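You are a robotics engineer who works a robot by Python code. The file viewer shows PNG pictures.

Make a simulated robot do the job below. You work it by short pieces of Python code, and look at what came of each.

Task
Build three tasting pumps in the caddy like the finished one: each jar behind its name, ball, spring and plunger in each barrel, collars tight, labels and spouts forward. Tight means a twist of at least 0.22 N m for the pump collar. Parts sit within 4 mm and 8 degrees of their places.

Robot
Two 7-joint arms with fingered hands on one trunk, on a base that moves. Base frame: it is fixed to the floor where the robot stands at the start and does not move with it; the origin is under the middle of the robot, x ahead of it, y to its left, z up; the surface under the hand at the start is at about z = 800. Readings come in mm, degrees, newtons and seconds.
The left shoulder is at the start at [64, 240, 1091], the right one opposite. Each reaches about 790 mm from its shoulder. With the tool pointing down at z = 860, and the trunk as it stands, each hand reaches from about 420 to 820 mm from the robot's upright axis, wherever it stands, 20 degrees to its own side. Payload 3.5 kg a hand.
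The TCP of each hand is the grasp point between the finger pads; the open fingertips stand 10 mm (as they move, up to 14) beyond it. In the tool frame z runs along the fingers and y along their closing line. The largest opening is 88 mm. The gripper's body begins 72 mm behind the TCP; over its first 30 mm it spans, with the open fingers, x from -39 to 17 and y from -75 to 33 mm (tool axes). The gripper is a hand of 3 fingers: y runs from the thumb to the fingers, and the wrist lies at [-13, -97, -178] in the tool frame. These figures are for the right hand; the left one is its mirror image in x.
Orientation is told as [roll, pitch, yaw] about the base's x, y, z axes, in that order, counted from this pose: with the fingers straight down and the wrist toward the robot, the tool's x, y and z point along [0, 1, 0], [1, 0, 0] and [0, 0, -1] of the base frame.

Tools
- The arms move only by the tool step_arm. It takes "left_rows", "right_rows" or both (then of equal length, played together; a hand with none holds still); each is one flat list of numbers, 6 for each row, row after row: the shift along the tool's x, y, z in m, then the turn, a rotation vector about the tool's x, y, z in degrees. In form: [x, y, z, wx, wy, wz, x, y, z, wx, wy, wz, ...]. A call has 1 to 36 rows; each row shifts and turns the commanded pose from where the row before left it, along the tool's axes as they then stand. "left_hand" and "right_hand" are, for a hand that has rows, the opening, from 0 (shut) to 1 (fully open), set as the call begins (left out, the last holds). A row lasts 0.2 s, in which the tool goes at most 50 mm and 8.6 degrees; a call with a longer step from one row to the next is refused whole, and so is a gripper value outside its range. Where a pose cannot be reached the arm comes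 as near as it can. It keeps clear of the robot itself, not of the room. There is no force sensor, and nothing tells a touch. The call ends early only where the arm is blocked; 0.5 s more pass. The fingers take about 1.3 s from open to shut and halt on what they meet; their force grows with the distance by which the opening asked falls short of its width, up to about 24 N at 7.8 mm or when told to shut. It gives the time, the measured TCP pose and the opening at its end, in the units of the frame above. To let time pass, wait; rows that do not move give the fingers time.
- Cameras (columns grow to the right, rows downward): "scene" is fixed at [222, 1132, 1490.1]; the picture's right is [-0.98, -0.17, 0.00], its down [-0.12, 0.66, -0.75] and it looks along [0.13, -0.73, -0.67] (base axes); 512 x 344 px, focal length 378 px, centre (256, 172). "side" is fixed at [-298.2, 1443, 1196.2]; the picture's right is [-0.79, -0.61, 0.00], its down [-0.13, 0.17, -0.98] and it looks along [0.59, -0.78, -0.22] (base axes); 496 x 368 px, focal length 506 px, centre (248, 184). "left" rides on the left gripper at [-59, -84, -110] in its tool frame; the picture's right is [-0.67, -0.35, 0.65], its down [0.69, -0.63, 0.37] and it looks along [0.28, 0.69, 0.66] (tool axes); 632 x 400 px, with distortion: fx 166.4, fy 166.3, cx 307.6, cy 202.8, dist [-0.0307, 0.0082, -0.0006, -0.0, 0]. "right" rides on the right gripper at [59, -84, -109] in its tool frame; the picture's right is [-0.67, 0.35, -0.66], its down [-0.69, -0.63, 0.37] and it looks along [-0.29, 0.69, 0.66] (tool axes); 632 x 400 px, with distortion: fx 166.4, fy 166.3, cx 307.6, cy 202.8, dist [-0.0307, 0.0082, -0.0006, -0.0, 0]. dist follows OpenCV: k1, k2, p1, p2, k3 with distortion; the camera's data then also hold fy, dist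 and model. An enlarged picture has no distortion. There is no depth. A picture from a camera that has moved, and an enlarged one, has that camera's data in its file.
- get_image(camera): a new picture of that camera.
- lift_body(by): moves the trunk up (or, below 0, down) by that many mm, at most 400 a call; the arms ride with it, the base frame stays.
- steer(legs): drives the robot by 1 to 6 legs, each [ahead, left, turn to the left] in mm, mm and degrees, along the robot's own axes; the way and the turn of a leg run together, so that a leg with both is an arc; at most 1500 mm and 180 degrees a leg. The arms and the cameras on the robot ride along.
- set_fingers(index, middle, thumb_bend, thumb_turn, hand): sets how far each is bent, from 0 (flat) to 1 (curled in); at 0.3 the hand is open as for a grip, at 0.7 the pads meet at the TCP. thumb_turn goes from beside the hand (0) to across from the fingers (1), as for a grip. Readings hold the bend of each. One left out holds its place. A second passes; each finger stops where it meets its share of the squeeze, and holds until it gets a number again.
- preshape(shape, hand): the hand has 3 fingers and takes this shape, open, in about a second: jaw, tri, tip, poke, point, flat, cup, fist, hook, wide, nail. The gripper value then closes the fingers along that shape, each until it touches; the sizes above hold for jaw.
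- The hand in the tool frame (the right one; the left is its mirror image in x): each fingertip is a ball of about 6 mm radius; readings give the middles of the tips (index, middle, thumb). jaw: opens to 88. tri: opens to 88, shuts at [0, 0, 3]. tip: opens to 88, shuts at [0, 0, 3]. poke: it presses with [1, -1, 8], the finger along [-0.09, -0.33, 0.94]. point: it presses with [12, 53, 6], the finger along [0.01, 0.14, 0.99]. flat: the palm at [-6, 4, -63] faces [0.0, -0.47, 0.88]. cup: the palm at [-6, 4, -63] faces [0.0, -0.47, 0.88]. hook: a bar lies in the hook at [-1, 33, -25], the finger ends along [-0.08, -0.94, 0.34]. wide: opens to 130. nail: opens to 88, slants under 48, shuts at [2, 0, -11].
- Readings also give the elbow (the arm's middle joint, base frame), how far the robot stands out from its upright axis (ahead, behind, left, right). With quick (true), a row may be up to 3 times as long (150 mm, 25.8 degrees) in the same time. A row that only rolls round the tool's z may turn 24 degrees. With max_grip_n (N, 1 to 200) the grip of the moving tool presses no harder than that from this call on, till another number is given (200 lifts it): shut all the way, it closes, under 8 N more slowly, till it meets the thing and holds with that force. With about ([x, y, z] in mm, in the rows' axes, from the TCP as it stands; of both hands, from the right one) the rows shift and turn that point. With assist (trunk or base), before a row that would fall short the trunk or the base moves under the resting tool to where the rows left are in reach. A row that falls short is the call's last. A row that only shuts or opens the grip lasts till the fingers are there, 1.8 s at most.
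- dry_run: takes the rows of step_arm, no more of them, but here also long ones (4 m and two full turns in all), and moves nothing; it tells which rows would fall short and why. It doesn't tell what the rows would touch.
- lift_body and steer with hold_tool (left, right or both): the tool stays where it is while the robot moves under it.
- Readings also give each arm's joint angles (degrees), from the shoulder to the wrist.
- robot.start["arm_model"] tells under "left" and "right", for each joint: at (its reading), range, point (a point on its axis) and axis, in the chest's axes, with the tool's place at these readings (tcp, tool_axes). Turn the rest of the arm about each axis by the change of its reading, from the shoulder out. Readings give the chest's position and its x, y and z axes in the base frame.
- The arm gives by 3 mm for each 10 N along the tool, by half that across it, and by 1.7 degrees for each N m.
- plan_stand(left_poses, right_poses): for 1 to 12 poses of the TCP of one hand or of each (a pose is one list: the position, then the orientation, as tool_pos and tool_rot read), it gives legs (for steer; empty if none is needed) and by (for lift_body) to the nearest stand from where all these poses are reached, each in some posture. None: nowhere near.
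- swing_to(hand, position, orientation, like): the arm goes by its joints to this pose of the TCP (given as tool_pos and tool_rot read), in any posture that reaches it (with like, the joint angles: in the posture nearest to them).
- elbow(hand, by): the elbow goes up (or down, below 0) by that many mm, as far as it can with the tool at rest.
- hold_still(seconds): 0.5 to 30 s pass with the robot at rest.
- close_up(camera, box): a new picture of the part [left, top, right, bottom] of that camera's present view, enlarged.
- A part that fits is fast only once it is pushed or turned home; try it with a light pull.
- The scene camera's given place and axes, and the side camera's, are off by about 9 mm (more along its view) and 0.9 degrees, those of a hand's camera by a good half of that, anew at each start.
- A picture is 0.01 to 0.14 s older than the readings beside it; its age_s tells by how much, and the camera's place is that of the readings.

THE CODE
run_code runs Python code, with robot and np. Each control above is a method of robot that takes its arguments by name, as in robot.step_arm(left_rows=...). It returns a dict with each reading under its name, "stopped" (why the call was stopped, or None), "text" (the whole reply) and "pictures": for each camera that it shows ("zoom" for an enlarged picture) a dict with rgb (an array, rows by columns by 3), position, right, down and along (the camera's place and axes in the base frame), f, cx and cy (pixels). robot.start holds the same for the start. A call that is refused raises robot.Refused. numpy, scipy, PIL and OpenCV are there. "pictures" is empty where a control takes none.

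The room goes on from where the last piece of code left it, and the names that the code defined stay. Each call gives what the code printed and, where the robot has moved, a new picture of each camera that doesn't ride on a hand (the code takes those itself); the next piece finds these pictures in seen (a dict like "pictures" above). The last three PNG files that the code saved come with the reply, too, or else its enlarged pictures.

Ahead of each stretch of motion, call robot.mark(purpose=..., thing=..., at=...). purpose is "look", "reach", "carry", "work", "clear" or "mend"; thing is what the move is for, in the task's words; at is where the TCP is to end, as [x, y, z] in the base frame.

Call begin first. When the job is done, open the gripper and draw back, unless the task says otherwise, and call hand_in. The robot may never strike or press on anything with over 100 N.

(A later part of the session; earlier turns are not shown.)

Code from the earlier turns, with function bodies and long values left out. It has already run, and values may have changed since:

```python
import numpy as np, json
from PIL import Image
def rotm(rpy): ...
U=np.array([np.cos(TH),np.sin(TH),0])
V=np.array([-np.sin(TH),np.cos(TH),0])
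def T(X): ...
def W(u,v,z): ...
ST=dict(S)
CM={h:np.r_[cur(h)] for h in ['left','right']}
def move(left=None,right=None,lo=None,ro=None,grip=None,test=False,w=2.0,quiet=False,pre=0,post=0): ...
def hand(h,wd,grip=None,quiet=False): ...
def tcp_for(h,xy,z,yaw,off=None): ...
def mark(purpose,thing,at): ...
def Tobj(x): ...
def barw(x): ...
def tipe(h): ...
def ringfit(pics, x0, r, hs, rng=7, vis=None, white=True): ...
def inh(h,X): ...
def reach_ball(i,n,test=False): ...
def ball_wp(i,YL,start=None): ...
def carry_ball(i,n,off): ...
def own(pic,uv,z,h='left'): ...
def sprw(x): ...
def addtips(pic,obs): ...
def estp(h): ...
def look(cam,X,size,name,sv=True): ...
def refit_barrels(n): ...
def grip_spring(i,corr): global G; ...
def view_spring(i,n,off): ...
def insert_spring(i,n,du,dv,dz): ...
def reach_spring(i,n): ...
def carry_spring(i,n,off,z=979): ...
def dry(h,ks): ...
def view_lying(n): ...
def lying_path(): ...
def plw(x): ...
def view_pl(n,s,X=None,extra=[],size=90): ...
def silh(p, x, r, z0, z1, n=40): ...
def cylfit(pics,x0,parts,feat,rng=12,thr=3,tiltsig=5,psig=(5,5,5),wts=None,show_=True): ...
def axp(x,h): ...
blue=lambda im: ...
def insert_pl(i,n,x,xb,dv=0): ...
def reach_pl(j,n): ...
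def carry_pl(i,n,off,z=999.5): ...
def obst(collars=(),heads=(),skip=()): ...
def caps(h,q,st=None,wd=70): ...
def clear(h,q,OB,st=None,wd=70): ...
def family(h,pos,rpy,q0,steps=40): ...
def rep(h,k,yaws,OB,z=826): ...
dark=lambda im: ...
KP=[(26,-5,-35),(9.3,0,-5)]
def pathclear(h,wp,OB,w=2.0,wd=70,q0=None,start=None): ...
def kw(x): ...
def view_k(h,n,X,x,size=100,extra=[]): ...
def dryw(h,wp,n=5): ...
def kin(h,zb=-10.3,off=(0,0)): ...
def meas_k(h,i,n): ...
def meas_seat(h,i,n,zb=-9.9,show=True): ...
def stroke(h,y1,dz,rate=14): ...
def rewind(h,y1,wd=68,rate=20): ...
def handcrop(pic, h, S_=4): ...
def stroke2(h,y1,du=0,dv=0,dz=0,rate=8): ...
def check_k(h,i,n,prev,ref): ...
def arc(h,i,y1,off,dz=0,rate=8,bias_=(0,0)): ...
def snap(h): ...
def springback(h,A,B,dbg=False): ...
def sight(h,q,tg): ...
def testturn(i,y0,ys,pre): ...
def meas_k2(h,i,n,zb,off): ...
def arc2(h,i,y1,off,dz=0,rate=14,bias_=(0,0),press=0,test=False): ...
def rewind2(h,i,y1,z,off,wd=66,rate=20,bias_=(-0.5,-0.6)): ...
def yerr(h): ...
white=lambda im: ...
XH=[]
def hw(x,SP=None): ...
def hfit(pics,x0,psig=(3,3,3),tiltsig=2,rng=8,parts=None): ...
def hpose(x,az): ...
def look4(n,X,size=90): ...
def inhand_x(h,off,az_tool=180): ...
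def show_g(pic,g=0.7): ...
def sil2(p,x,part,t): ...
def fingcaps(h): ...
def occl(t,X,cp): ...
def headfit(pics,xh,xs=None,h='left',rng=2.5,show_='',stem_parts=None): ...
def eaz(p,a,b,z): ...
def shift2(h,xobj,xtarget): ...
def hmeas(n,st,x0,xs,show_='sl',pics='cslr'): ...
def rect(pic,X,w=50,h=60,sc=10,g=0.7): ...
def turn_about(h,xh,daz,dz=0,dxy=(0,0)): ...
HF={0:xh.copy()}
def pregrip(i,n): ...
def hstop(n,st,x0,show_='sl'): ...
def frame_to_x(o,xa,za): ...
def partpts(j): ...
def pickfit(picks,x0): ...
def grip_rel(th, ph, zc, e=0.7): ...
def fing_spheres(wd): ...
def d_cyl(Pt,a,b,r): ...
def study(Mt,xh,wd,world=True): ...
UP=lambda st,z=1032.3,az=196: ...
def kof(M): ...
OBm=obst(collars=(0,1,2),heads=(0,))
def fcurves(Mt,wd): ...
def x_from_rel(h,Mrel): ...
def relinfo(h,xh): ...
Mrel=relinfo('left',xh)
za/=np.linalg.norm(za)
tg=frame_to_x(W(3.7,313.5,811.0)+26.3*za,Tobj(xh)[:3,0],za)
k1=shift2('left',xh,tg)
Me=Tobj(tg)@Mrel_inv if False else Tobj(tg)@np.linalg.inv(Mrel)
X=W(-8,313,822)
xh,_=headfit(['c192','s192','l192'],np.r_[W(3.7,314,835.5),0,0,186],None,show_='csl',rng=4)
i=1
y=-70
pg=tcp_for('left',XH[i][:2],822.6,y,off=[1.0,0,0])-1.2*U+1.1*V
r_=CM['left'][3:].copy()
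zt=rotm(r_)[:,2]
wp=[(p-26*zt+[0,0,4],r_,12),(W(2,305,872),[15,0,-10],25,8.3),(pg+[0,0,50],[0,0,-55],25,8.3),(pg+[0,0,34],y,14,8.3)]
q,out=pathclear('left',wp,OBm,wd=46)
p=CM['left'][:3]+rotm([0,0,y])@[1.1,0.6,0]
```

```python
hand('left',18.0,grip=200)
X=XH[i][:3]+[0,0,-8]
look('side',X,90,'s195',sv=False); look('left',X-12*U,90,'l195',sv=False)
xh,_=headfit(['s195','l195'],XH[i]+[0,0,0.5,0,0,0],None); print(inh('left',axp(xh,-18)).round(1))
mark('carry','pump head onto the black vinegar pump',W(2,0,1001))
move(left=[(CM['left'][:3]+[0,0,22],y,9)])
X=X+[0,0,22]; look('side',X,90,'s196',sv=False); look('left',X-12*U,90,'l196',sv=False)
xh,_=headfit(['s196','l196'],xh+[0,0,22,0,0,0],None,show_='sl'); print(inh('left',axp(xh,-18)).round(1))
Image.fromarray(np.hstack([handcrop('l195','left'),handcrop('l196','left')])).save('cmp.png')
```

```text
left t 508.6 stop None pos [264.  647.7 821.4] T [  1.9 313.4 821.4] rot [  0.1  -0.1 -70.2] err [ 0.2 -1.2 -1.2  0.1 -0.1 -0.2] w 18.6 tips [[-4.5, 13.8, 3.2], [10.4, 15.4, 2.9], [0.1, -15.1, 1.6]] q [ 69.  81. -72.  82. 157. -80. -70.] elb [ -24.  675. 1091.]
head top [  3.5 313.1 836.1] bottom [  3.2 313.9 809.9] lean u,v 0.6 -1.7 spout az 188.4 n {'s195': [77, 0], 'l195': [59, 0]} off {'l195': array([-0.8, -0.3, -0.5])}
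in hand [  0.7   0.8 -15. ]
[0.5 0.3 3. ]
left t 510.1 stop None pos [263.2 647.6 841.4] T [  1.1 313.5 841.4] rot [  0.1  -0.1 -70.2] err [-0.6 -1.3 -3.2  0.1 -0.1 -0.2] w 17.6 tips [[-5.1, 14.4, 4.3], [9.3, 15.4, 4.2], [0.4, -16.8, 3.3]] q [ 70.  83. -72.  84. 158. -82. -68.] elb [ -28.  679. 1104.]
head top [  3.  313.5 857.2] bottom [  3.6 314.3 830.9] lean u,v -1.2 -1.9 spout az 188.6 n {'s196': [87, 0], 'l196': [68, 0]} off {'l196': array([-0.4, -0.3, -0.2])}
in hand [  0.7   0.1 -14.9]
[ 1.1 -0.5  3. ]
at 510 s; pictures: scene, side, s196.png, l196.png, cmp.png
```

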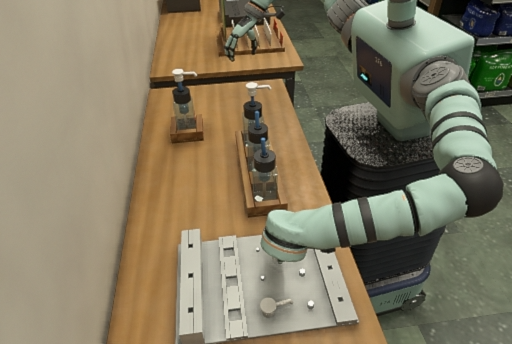

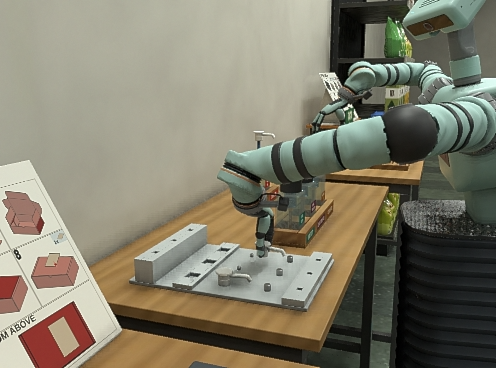

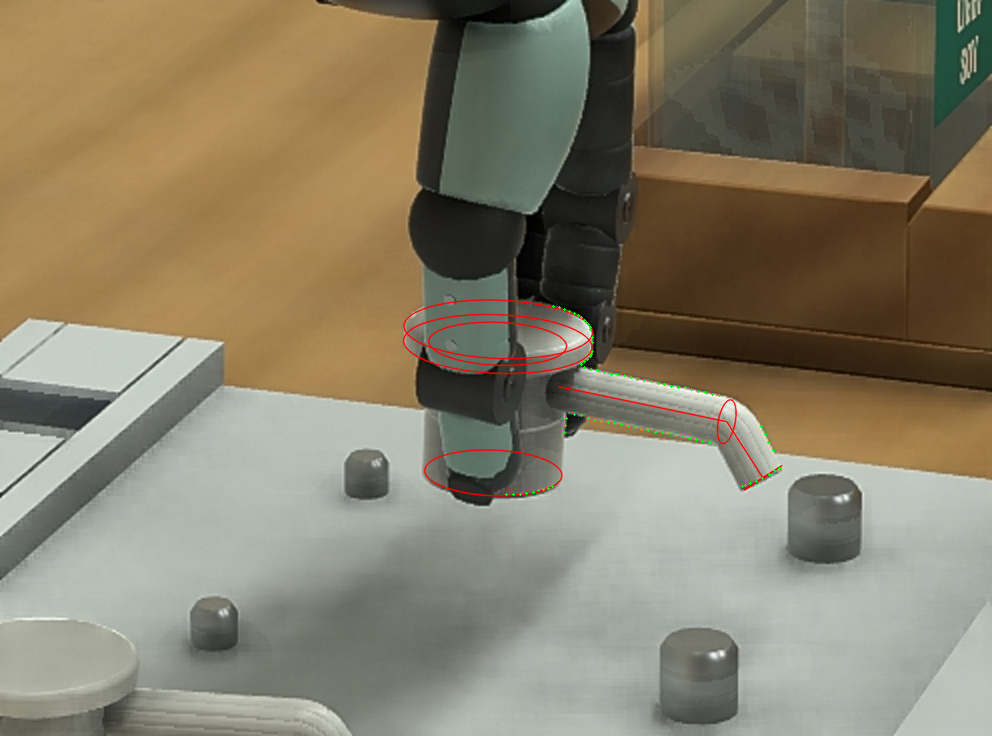

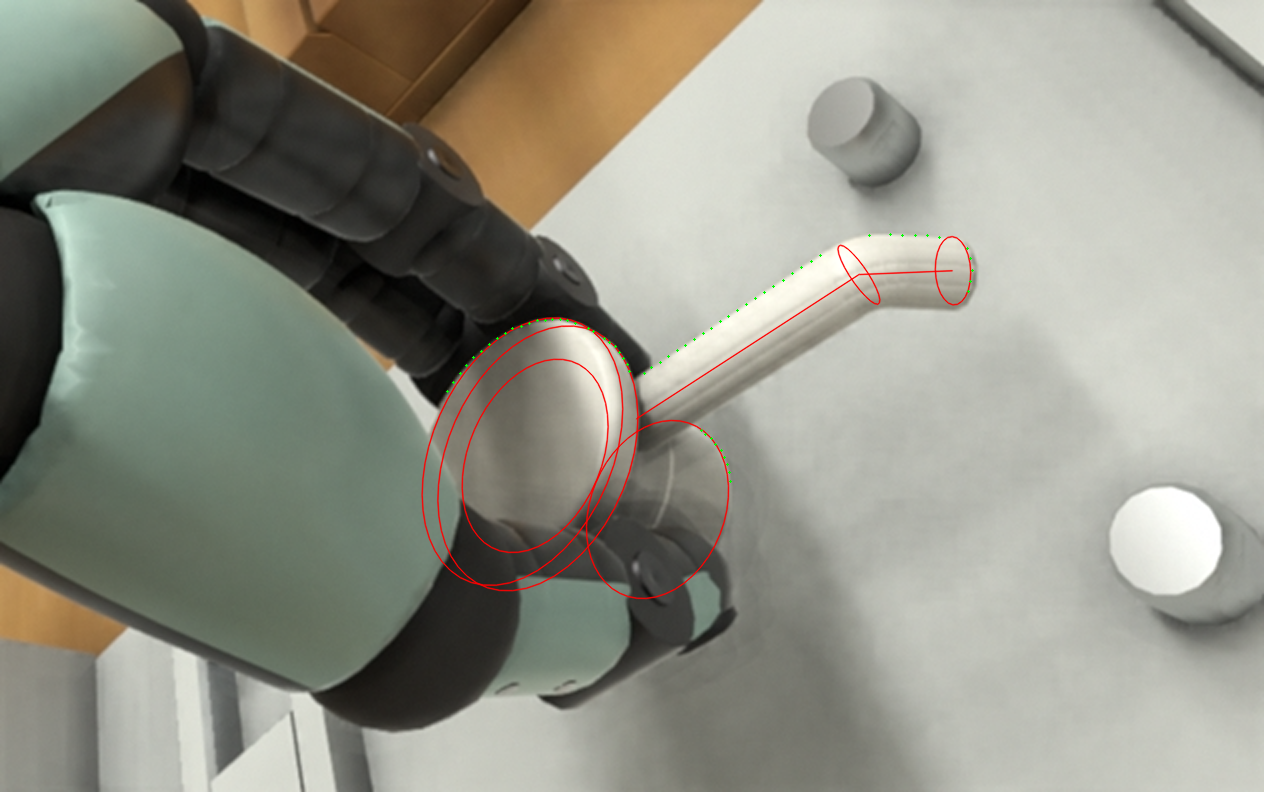

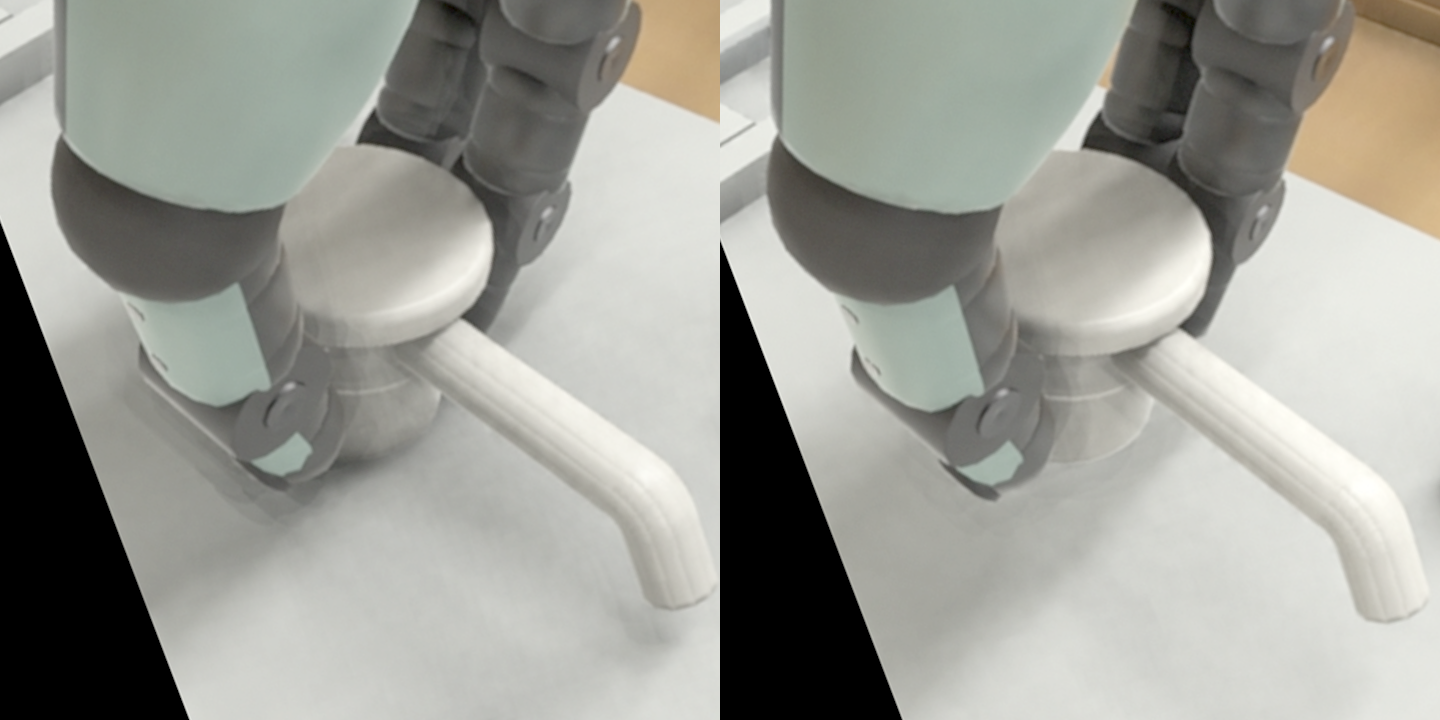

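```python
k=1; st=W(2.2,-0.5,0)
p=CM['left'][:3].copy()
tg=np.r_[st[:2],1006+26.3,0,0,196.0]
kt=shift2('left',xh,tg); kt[2]-=1.0; print(kt)
pt=kt[:3]; rt=kt[3:]
OBp=obst(collars=(0,1,2),heads=(0,),skip=(k,))
wp=[(W(8,295,940),-66,30),(W(12,215,1046),-62,34),(pt+[0,0,38]+50*V,rt,36),(pt+[0,0,18],rt,22),(pt,rt,9)]
q,out=pathclear('left',wp,OBp,wd=24,w=2.5); print([o[0][0] for o in out])
move(left=wp,w=2.5)
xh,xs=hstop('197',st,tg,'csl')
```

```text
[ 353.85176502  347.52545288 1018.73508757   -1.31851087   -1.81855196  -62.56796803]
19 rows; least ((38, 'fing', 'stem2'), 1143, np.float64(0.0)) row 10 ; end ((59, 'fing', 'head0'), 1120, np.float64(0.0))
[119, 115, 110, 107, 100, 92, 87, 79, 63, 45, 38, 41, 50, 64, 75, 69, 62, 59, 59]
left t 514.4 stop None pos [ 355.1  346.3 1018.3] T [   1.7   -1.5 1018.3] rot [ -1.3  -1.8 -62.6] err [ 1.2 -1.2 -0.4  0.   0.  -0. ] w 17.1 tips [[-4.5, 13.1, 4.1], [9.3, 15.4, 4.2], [0.4, -16.8, 3.3]] q [105.  63. -74. 109. 137. -64.  -4.] elb [  98.  625. 1182.]
head top [   3.3   -1.7 1032.2] bottom [   3.7   -1.6 1005.9] lean u,v -1.0 -0.2 spout az 196.6 n {'c197': [77, 58], 's197': [100, 62], 'l197': [89, 48], 'r197': [0, 0]} off {'l197': array([-0.3, -1.4, -0.2]), 'r197': array([-0.,  0.,  0.])}
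stem top [   2.2   -0.4 1001. ] lean u,v 1.3 -1.2
in hand [  0.9   1.3 -14.4]
at 514 s; pictures: scene, side, c197.png, s197.png, l197.png
```

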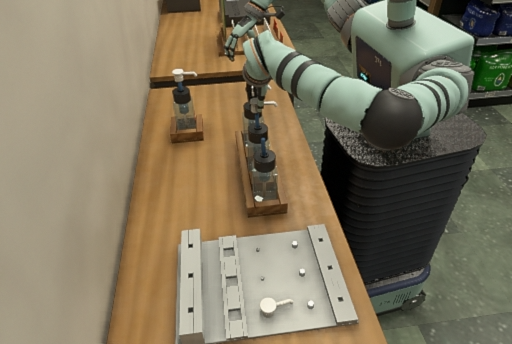

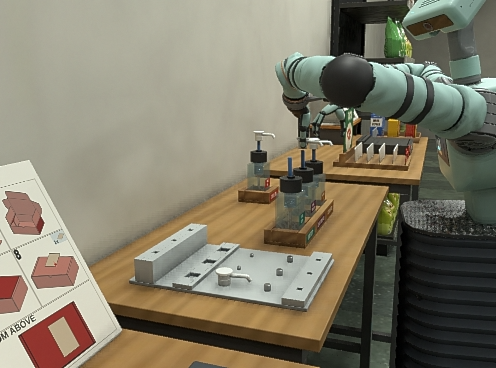

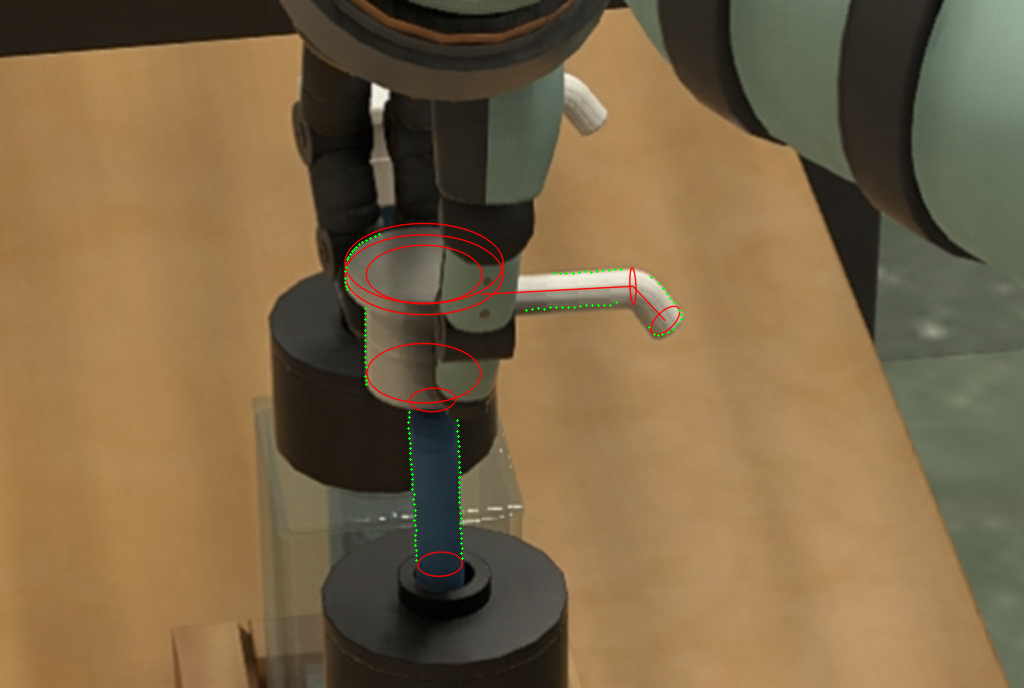

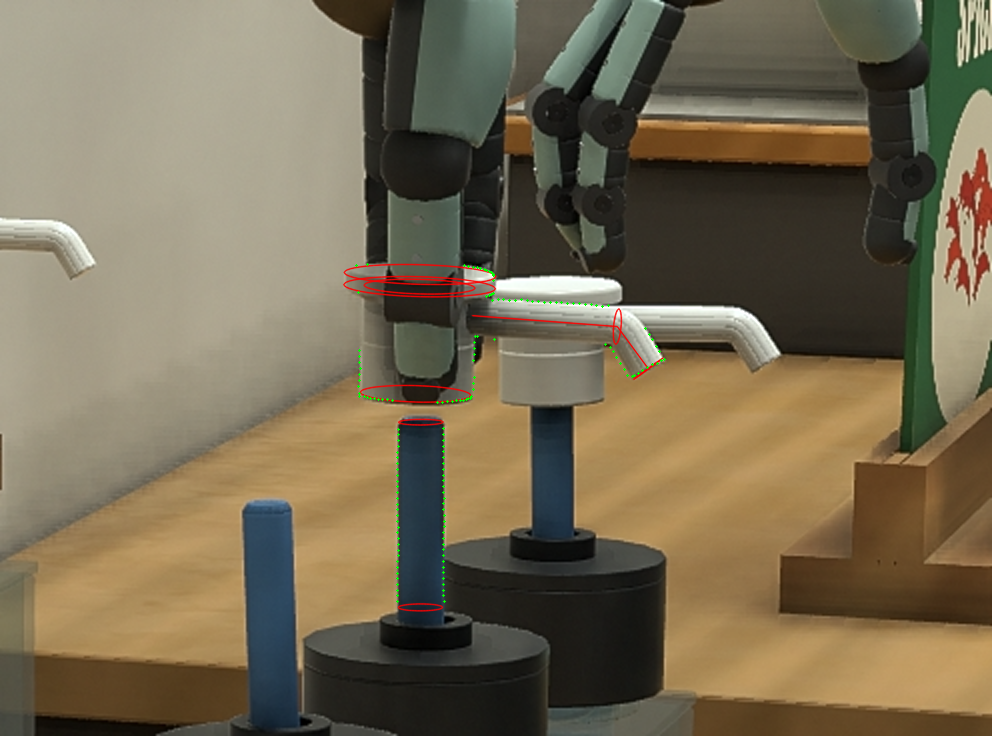

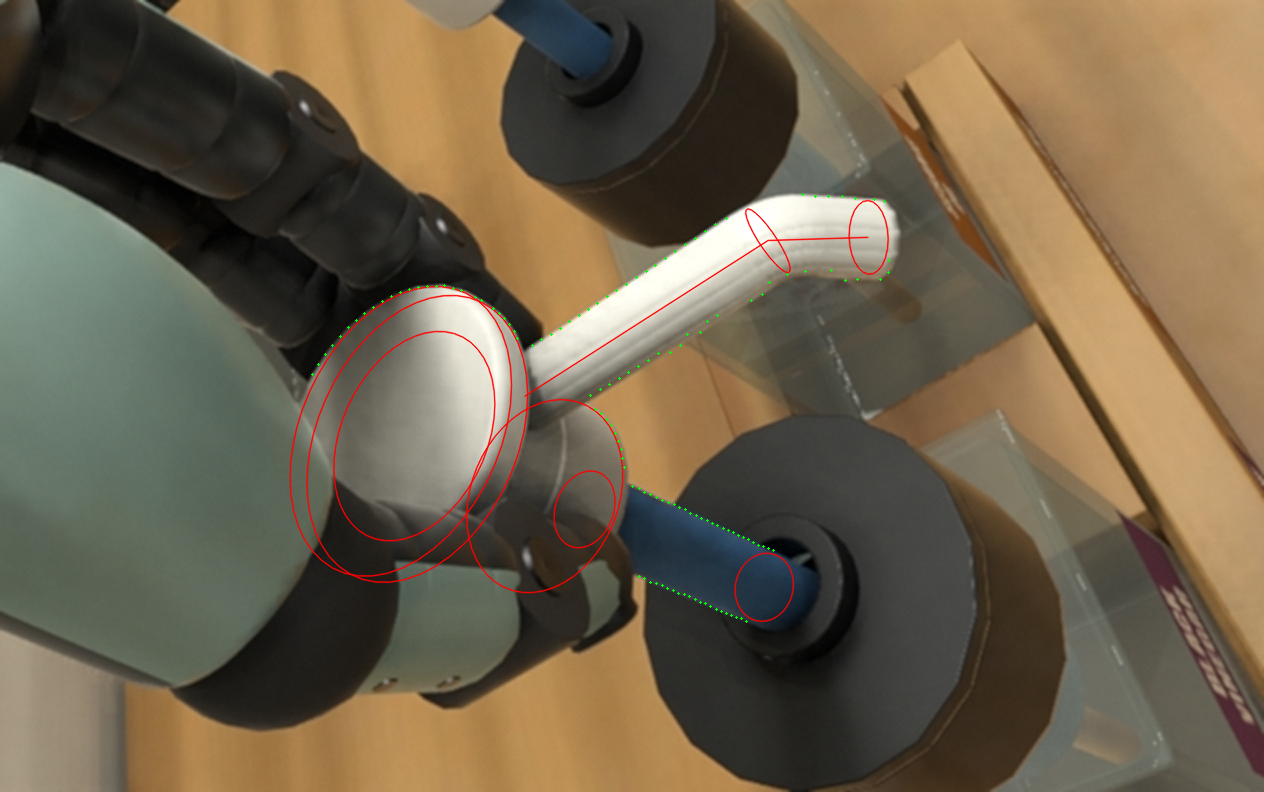

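```python
tg=np.r_[xs[:2],1003.3+26.3,0,0,196.0]
k1=shift2('left',xh,tg); print(k1-CM['left'])
move(left=[(k1[:3],k1[3:],2.5,2.5),(k1[:3]-[0,0,7],k1[3:],3)])
x0=tg.copy(); x0[2]-=6.5
xh,xs2=hmeas('198',st,x0,xs,pics='csl')
```

```text
[-1.62851293  0.81481031 -2.52870135 -1.0239191  -0.00642453 -0.56090443]
left t 515.7 stop None pos [ 352.6  345.5 1007.8] T [  -0.9   -1.5 1007.8] rot [ -2.5  -1.9 -63. ] err [ 0.4 -2.8 -1.4 -0.2 -0.1  0.1] w 17.1 tips [[-4.5, 13.1, 4.1], [8.8, 15.4, 3.3], [0.4, -16.8, 3.3]] q [103.  63. -74. 109. 137. -64.  -5.] elb [  96.  629. 1176.]
head top [   0.4   -1.  1025.1] bottom [  1.9  -0.7 998.8] lean u,v -3.2 -0.7 spout az 196.4 n {'c198': [77, 44], 's198': [98, 52], 'l198': [90, 29]} off {'l198': array([ 0.1, -1.2, -0. ])}
stem top [   1.9   -0.5 1001. ] lean u,v 1.2 -1.9
in hand [  0.    1.3 -16.8]
at 516 s; pictures: scene, side, s198.png, l198.png
```

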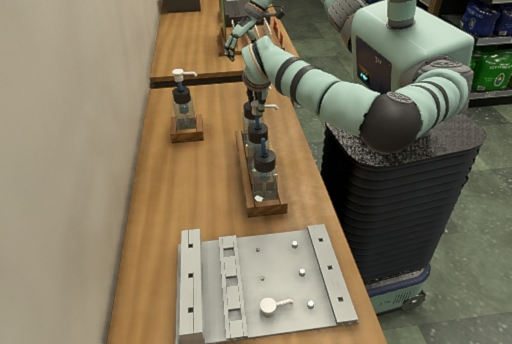

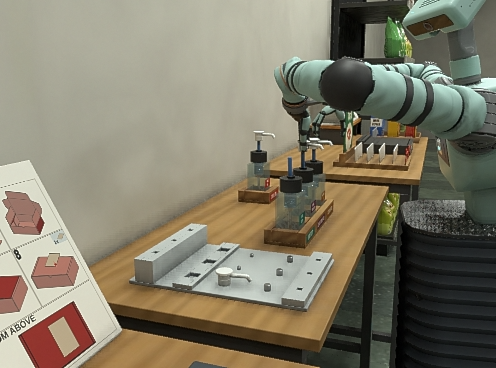

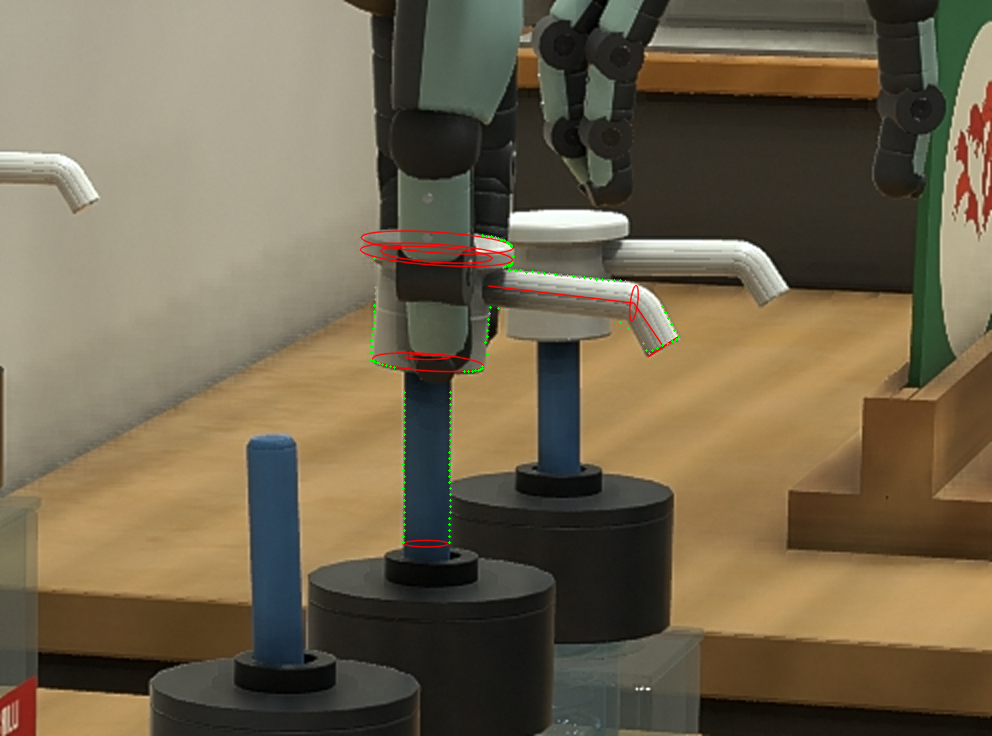

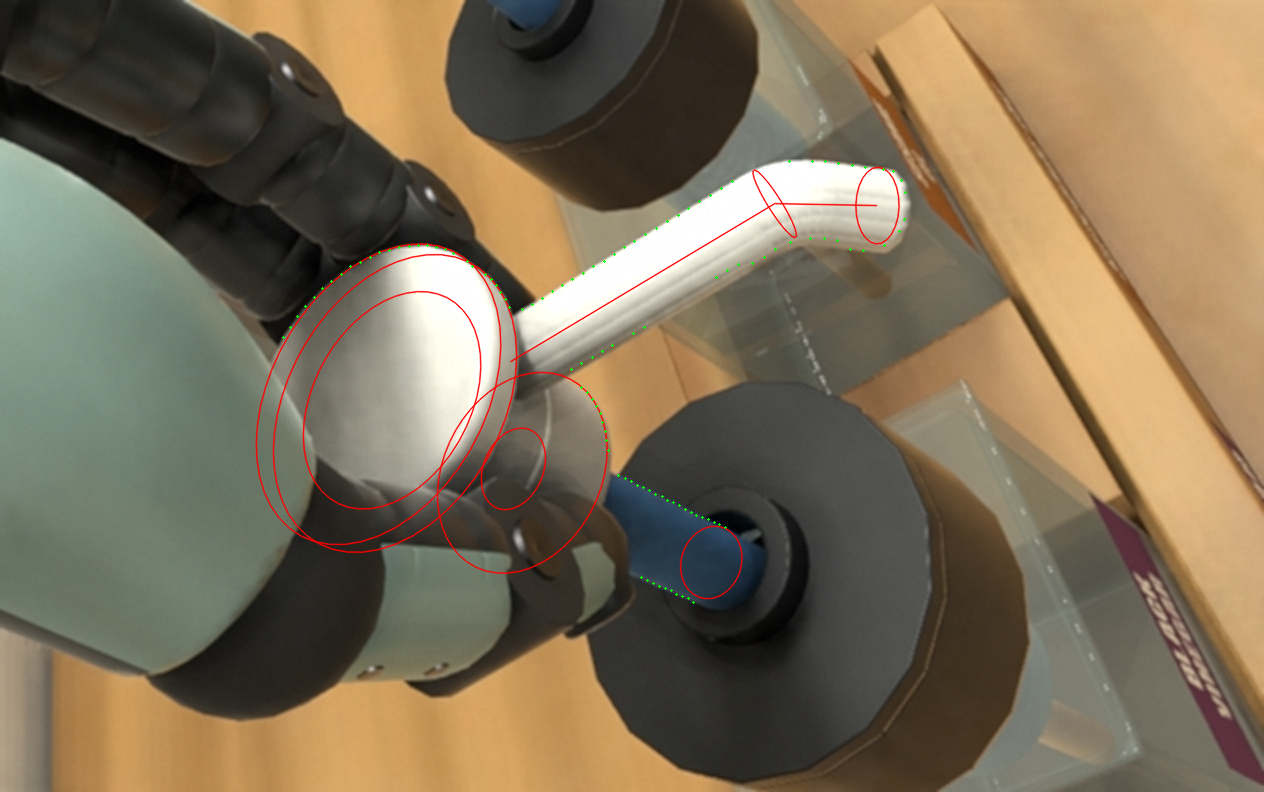

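```python
mark('work','pump head on the black vinegar pump',CM['left'][:3]-[0,0,15])
p=CM['left'][:3].copy(); r_=CM['left'][3:].copy()
move(left=[(p-[0,0,15]+0.6*V,r_,3.5)],lo=11,grip=200,pre=2,w=1.3)
x0=xh.copy(); x0[2]=1015.3; x0[:2]=W(1.5,-0.5,0)[:2]; x0[3:5]=0
xh,xs2=hmeas('199',st,x0,xs2,pics='csl')
XK1=cylfit(['c199','s199'],np.r_[W(0.3,0.2,956.8),0,0,0],KP,dark,rng=10,thr=3,tiltsig=2,psig=(3,3,3),show_=False); print('head over boss',xh[2]-XK1[2])
```

```text
left t 517.8 stop None pos [351.8 346.5 996.7] T [ -1.4  -0.3 996.7] rot [ -2.5  -1.9 -63. ] err [-0.2 -2.4  2.5 -0.2 -0.1  0.1] w 15.6 tips [[-5.4, 11.8, 3.0], [10.0, 13.5, 2.9], [-1.0, -14.4, 1.7]] q [102.  63. -74. 110. 136. -63.  -6.] elb [  99.  626. 1168.]
head top [   2.4   -0.8 1015.3] bottom [  2.6  -0.1 989. ] lean u,v -0.5 -1.4 spout az 198.5 n {'c199': [67, 30], 's199': [128, 38], 'l199': [95, 14]} off {'l199': array([ 0.4, -0.9,  0.4])}
stem top [   2.8   -0.7 1001. ] lean u,v 1.4 -1.9
in hand [  1.4   2.1 -19.8]
fit [  0.1   0.4 956.8] [-0.8 -0.3] n {'c199': 96, 's199': 72} med 0.62 dil [0.9 0.9]
head over boss 58.51249822682132
at 518 s; pictures: scene, side, s199.png, l199.png
```

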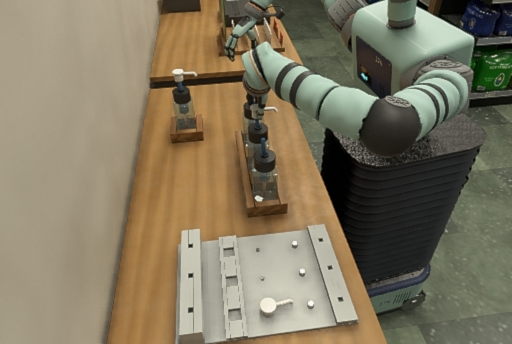

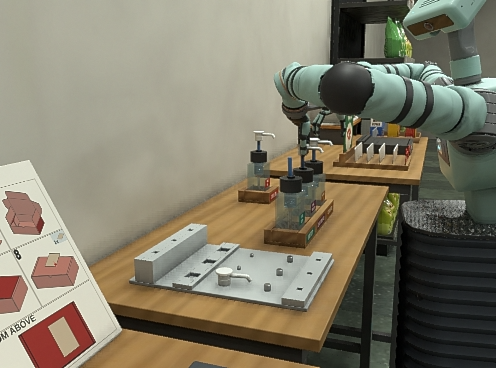

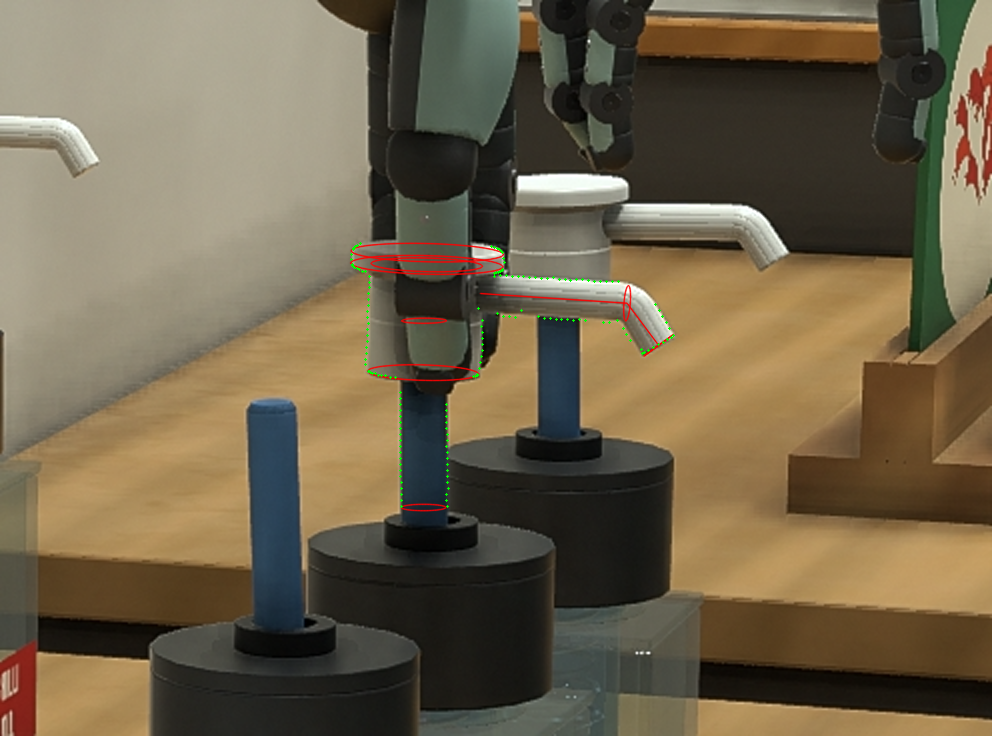

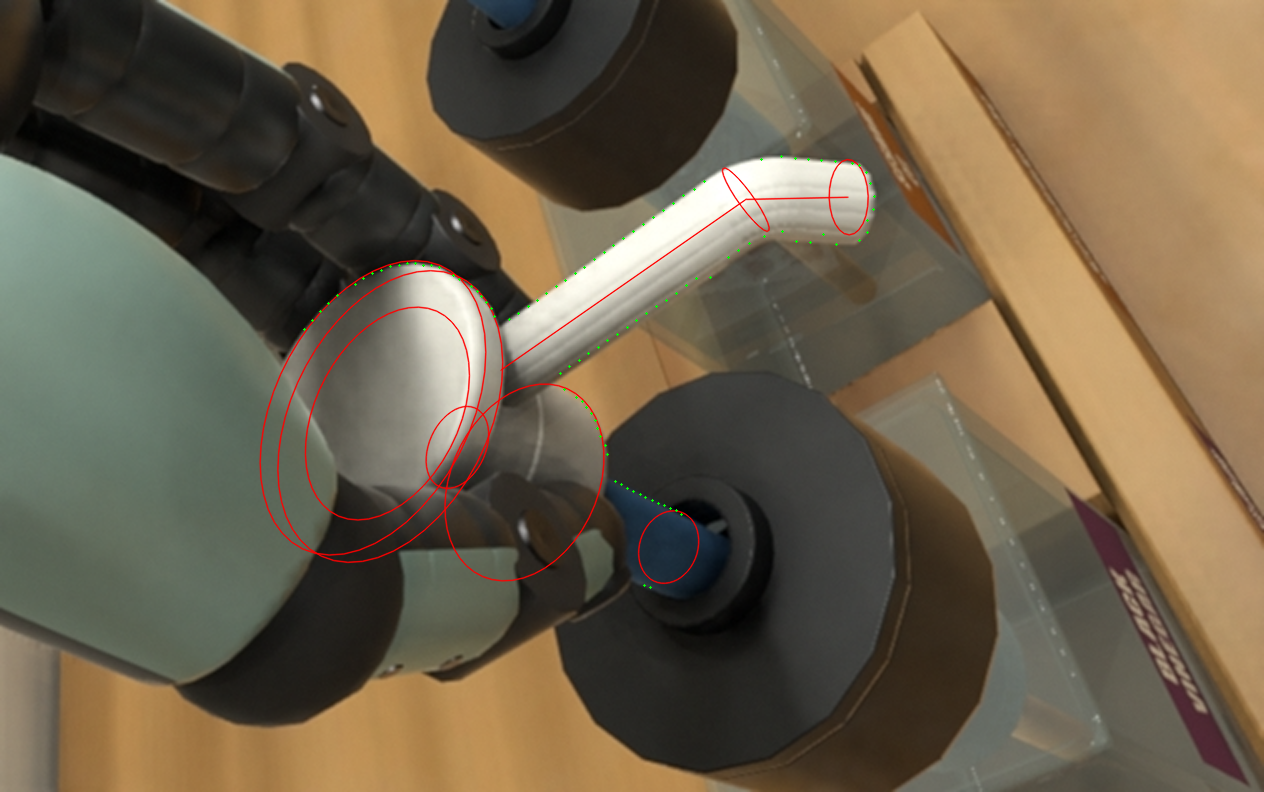

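```python
p=CM['left'][:3].copy()
k1=turn_about('left',xh,-2,17.5,(-1.8,0.8))
move(left=[(p-[0,0,4],r_,2)],w=1.2,quiet=False)
move(left=[(k1[:3],k1[3:],4.5)],w=1.3)
x0=xh.copy(); x0[2]=1026.5; x0[:2]=W(0.8,0,0)[:2]
xh,xs2=hmeas('200',st,x0,xs2,pics='csl')
xk1=cylfit(['c200','s200'],XK1+[0,0,2,0,0,0],KP,dark,rng=14,thr=3,tiltsig=2,psig=(3,3,5),show_=False); print('collar rise',xk1[2]-XK1[2],'head over boss',xh[2]-xk1[2])
```

```text
left t 518.8 stop None pos [352.6 346.  994.3] T [ -0.7  -1.  994.3] rot [ -2.3  -2.1 -63. ] err [ 0.6 -2.9  4.1  0.  -0.3  0.1] w 16.3 tips [[-5.4, 11.8, 3.0], [10.0, 13.5, 2.9], [-1.0, -14.4, 1.7]] q [102.  63. -74. 110. 135. -63.  -6.] elb [  98.  632. 1166.]
left t 520.7 stop None pos [ 350.1  346.9 1010.4] T [  -2.9    0.6 1010.4] rot [ -2.5  -1.9 -65.4] err [-0.1 -2.4 -1.3 -0.2 -0.1 -0.3] w 15.1 tips [[-3.8, 11.5, 3.4], [10.0, 13.5, 2.9], [-0.2, -14.2, 1.8]] q [103.  63. -72. 108. 139. -66.  -8.] elb [  99.  630. 1169.]
head top [   2.8    0.4 1027.4] bottom [   2.8    0.5 1001.1] lean u,v -0.0 -0.2 spout az 196.6 n {'c200': [76, 49], 's200': [108, 57], 'l200': [89, 35]} off {'l200': array([ 0.3, -1. ,  0.2])}
stem top [   2.6    0.6 1001. ] lean u,v 1.2 -1.1
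in hand [  3.3   2.  -17.3]
fit [  1.8   0.9 960.5] [-1.3  0.5] n {'c200': 82, 's200': 48} med 0.55 dil [0.8 1. ]
collar rise 3.743543766538778 head over boss 66.94838162300539
at 521 s; pictures: scene, side, s200.png, l200.png
```

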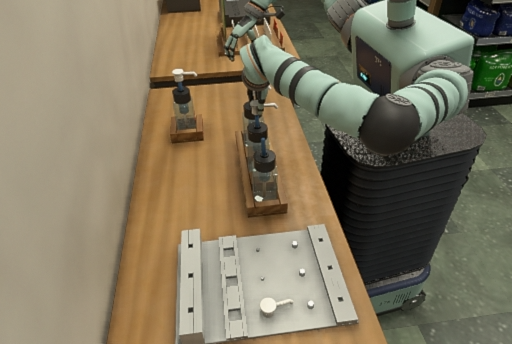

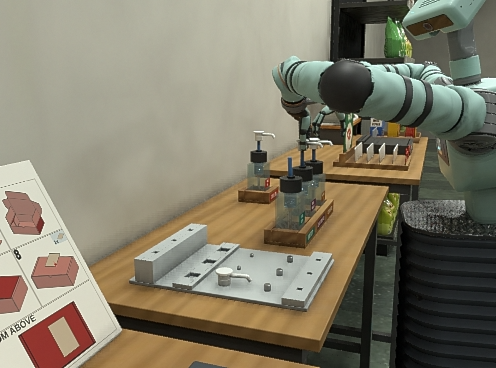

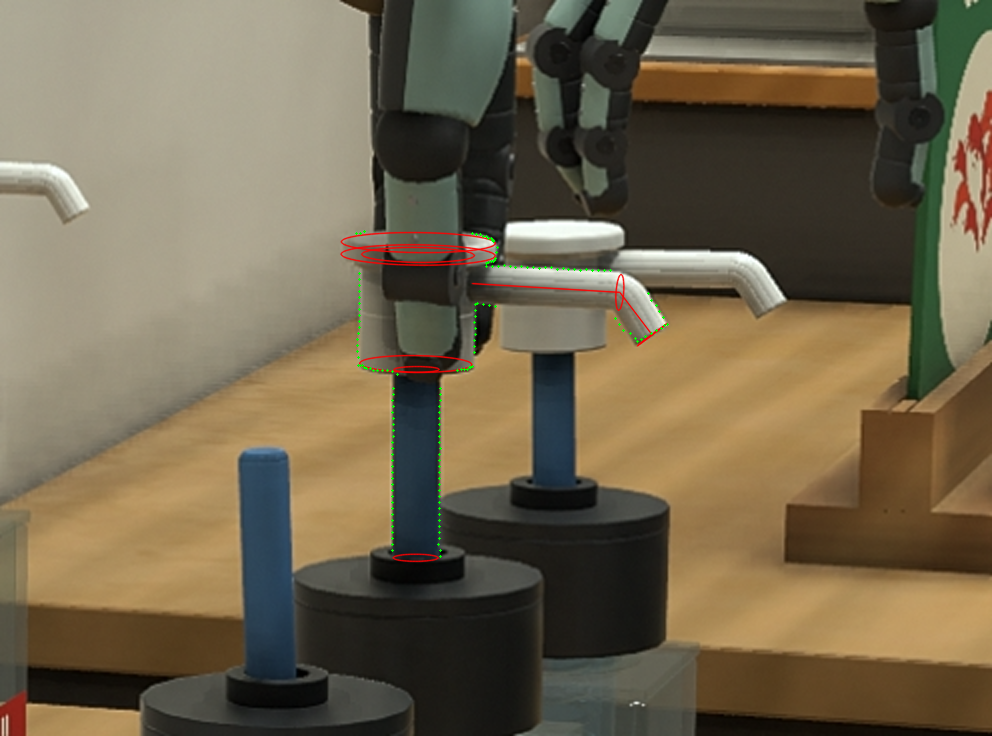

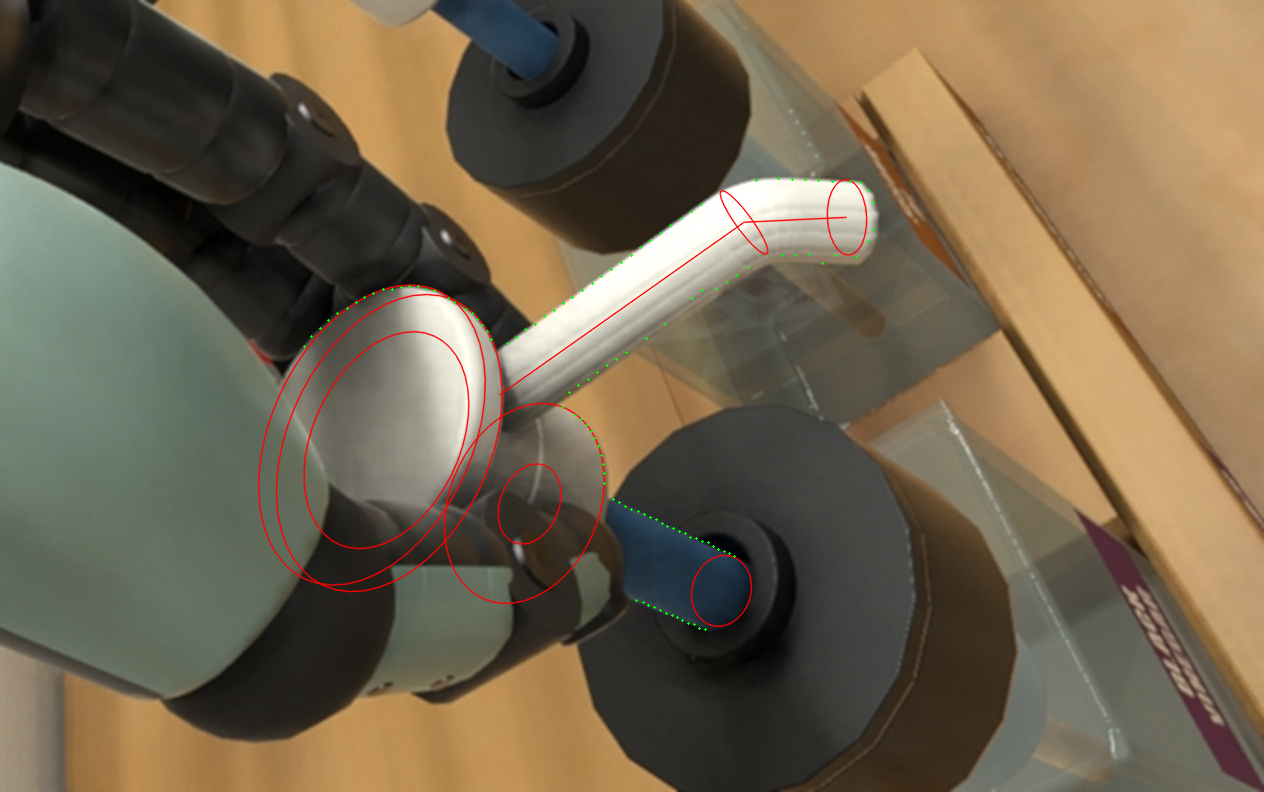

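```python
k1=turn_about('left',xh,-0.5,-14.3,(-2.3,0))
move(left=[(k1[:3],k1[3:],4)],w=1.3)
mark('clear','head of the black vinegar pump',CM['left'][:3]+[0,0,50])
hand('left',46)
x0=xh.copy(); x0[2]=1015.3; x0[:2]=W(1,0,0)[:2]
xh,xs2=hmeas('201',st,x0,xs2,pics='csl'); HF[1]=xh.copy()
xk1=cylfit(['c201','s201'],XK1,KP,dark,rng=14,thr=3,tiltsig=2,psig=(3,3,5),show_=False); print('collar rise',xk1[2]-XK1[2],'head over boss',xh[2]-xk1[2])
i=2; y=-60
pg=tcp_for('left',XH[i][:2],823.2,y,off=[1.0,0,0])-0.4*U+1.1*V
p=CM['left'][:3].copy(); OBh=obst(collars=(0,1,2),heads=(0,1))
wp=[(p+[0,0,52],CM['left'][3:],18),(W(8,170,1052),-58,42),(W(30,330,1000),-56,42),(pg+[0,0,95],y,36),(pg+[0,0,34],y,22)]
q,out=pathclear('left',wp+[(pg,y)],OBh,wd=46); print([o[0][0] for o in out],q.round()); move(left=wp+[(pg,y)],test=True)
print([(n,T(a).round(),T(b).round()) for n,a,b,r in caps('left',q,ST)[1:5]])
```

```text
left t 522.1 stop None pos [348.4 348.2 997.5] T [ -4.1   2.3 997.5] rot [ -2.5  -2.  -65.8] err [ 0.4 -0.5  0.1 -0.2 -0.2 -0.2] w 15.2 tips [[-5.0, 11.8, 3.6], [10.0, 13.5, 2.9], [-0.2, -14.2, 1.8]] q [101.  63. -72. 109. 138. -65.  -8.] elb [ 101.  629. 1166.]
left t 523.7 stop None pos [349.4 347.6 996.2] T [ -3.3   1.4 996.2] rot [ -2.6  -1.9 -65.9] err [ 1.4 -1.1 -1.2 -0.3 -0.1 -0.3] w 44.5 tips [[-4.9, 28.6, 2.9], [10.0, 28.7, 3.5], [0.0, -28.9, 1.7]] q [101.  63. -72. 109. 138. -65.  -8.] elb [ 101.  629. 1166.]
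head top [  -0.5    1.5 1015.5] bottom [ -0.3   1.4 989.2] lean u,v -0.4 0.2 spout az 195.1 n {'c201': [71, 23], 's201': [119, 34], 'l201': [97, 21]} off {'l201': array([-0.1, -0.9, -0.5])}
stem top [  -0.3    0.9 1001. ] lean u,v 0.3 -1.2
in hand [  2.1   1.7 -19.3]
fit [  0.    0.5 956.9] [-0.7 -0.2] n {'c201': 94, 's201': 69} med 0.51 dil [0.9 1.2]
collar rise 0.13818443450736595 head over boss 58.58539894979424
21 rows; least ((-4, 'fing', 'head1'), 1163, np.float64(0.0)) row 0 ; end ((223, 'fing', 'jar2'), 1017, np.float64(0.0))
[-4, -4, 6, 17, 22, 38, 42, 40, 58, 85, 112, 141, 162, 181, 199, 215, 222, 223, 223, 223, 223] [  58.   62.  -27.   41.  142. -117.  -59.]
21 rows; ['every row is in reach', 'left fingertips at the last pose, as now bent (base frame): [[278.0, 738.0, 819.0], [291.0, 746.0, 818.0], [253.0, 791.0, 820.0]]']
[('elbow', array([-223.,  388., 1017.]), array([-223.,  388., 1017.])), ('fore1', array([-223.,  388., 1017.]), array([-149.,  448., 1004.])), ('fore2', array([-149.,  448., 1004.]), array([  30.,  524., 1001.])), ('wrist', array([  30.,  524., 1001.]), array([ 37., 491., 957.]))]
at 524 s; pictures: scene, side, s201.png, l201.png
```

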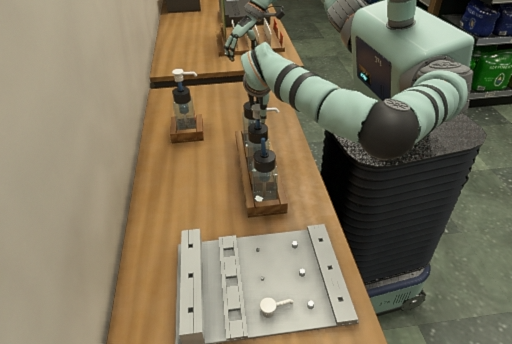

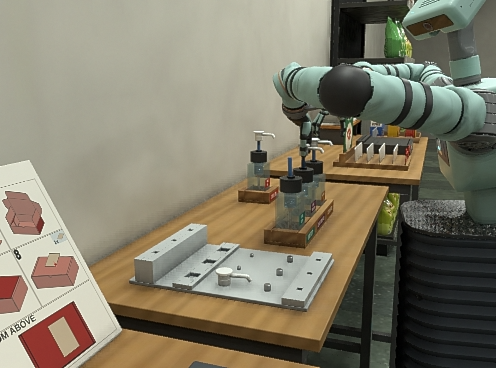

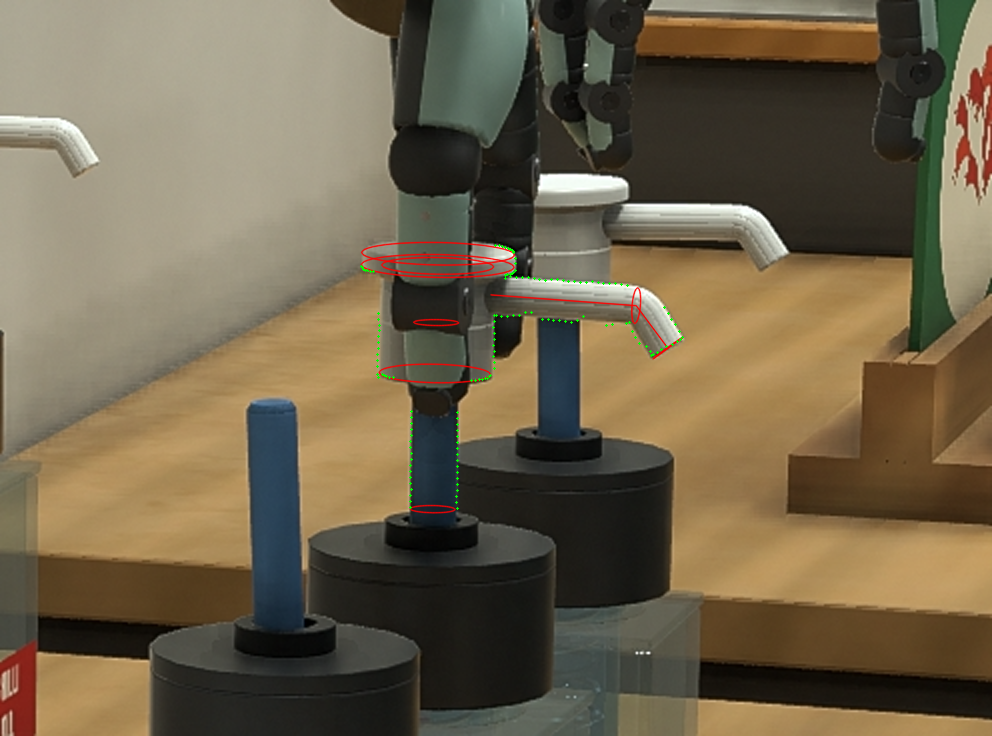

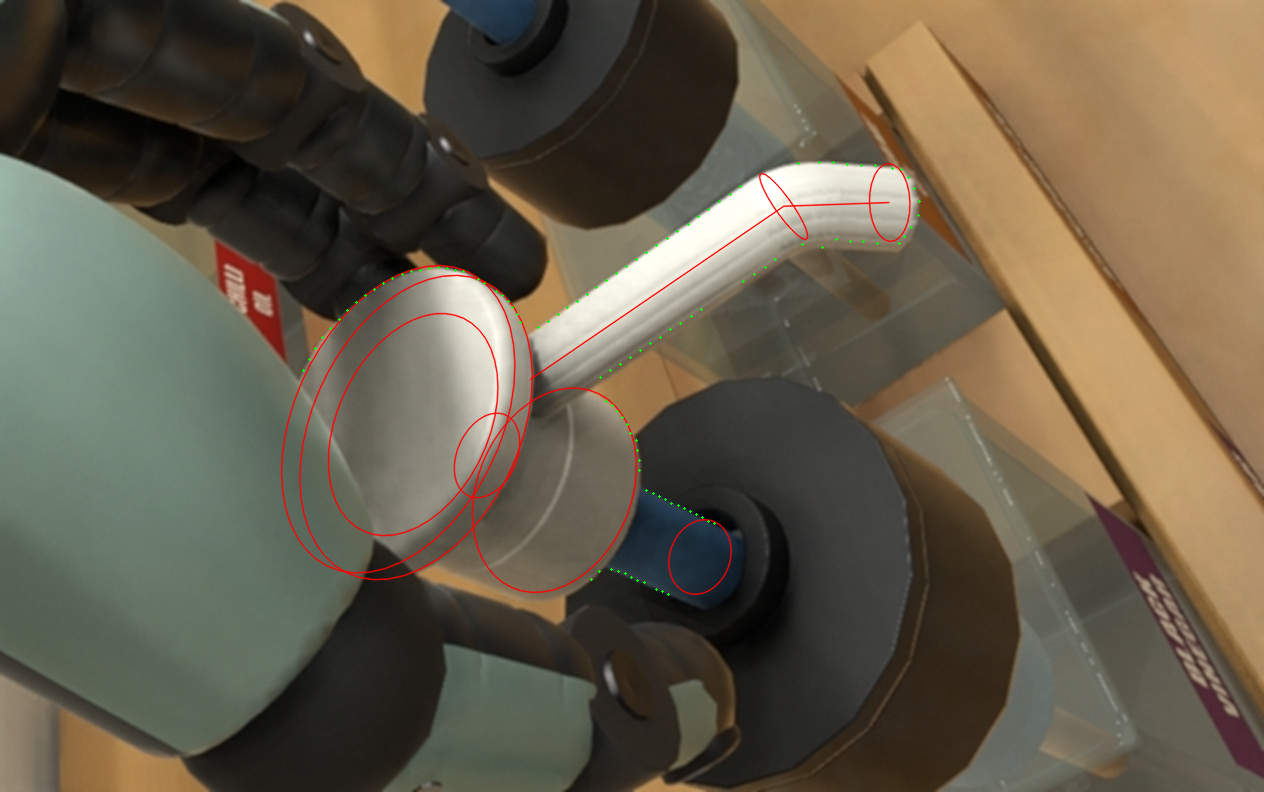

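```python
mark('reach','pump head',pg); move(left=wp,lo=46); print(pregrip(2,'n'))
```

```text
left t 528.3 stop None pos [266.2 765.  856.5] T [ 38.  425.  856.5] rot [ -0.2  -0.1 -60.2] err [-1.  -1.6 -0.7 -0.2 -0.1 -0.2] w 44.5 tips [[-4.9, 28.6, 2.9], [10.0, 28.7, 3.5], [0.0, -28.9, 1.7]] q [  62.   69.  -41.   48.  153. -112.  -58.] elb [  10.  669. 1049.]
fit [ 41.1 426.1 835.6] [-0. -0.] n {'ln': 20} med 0.15 dil [0.1]
in hand: hand camera [ 2.  -0.2 20.8] fixed cameras [ 1.6  0.4 20.8]
[ 1.80760984  0.09742399 20.8279679 ]
at 528 s; pictures: scene, side, sn.png, ln.png
```

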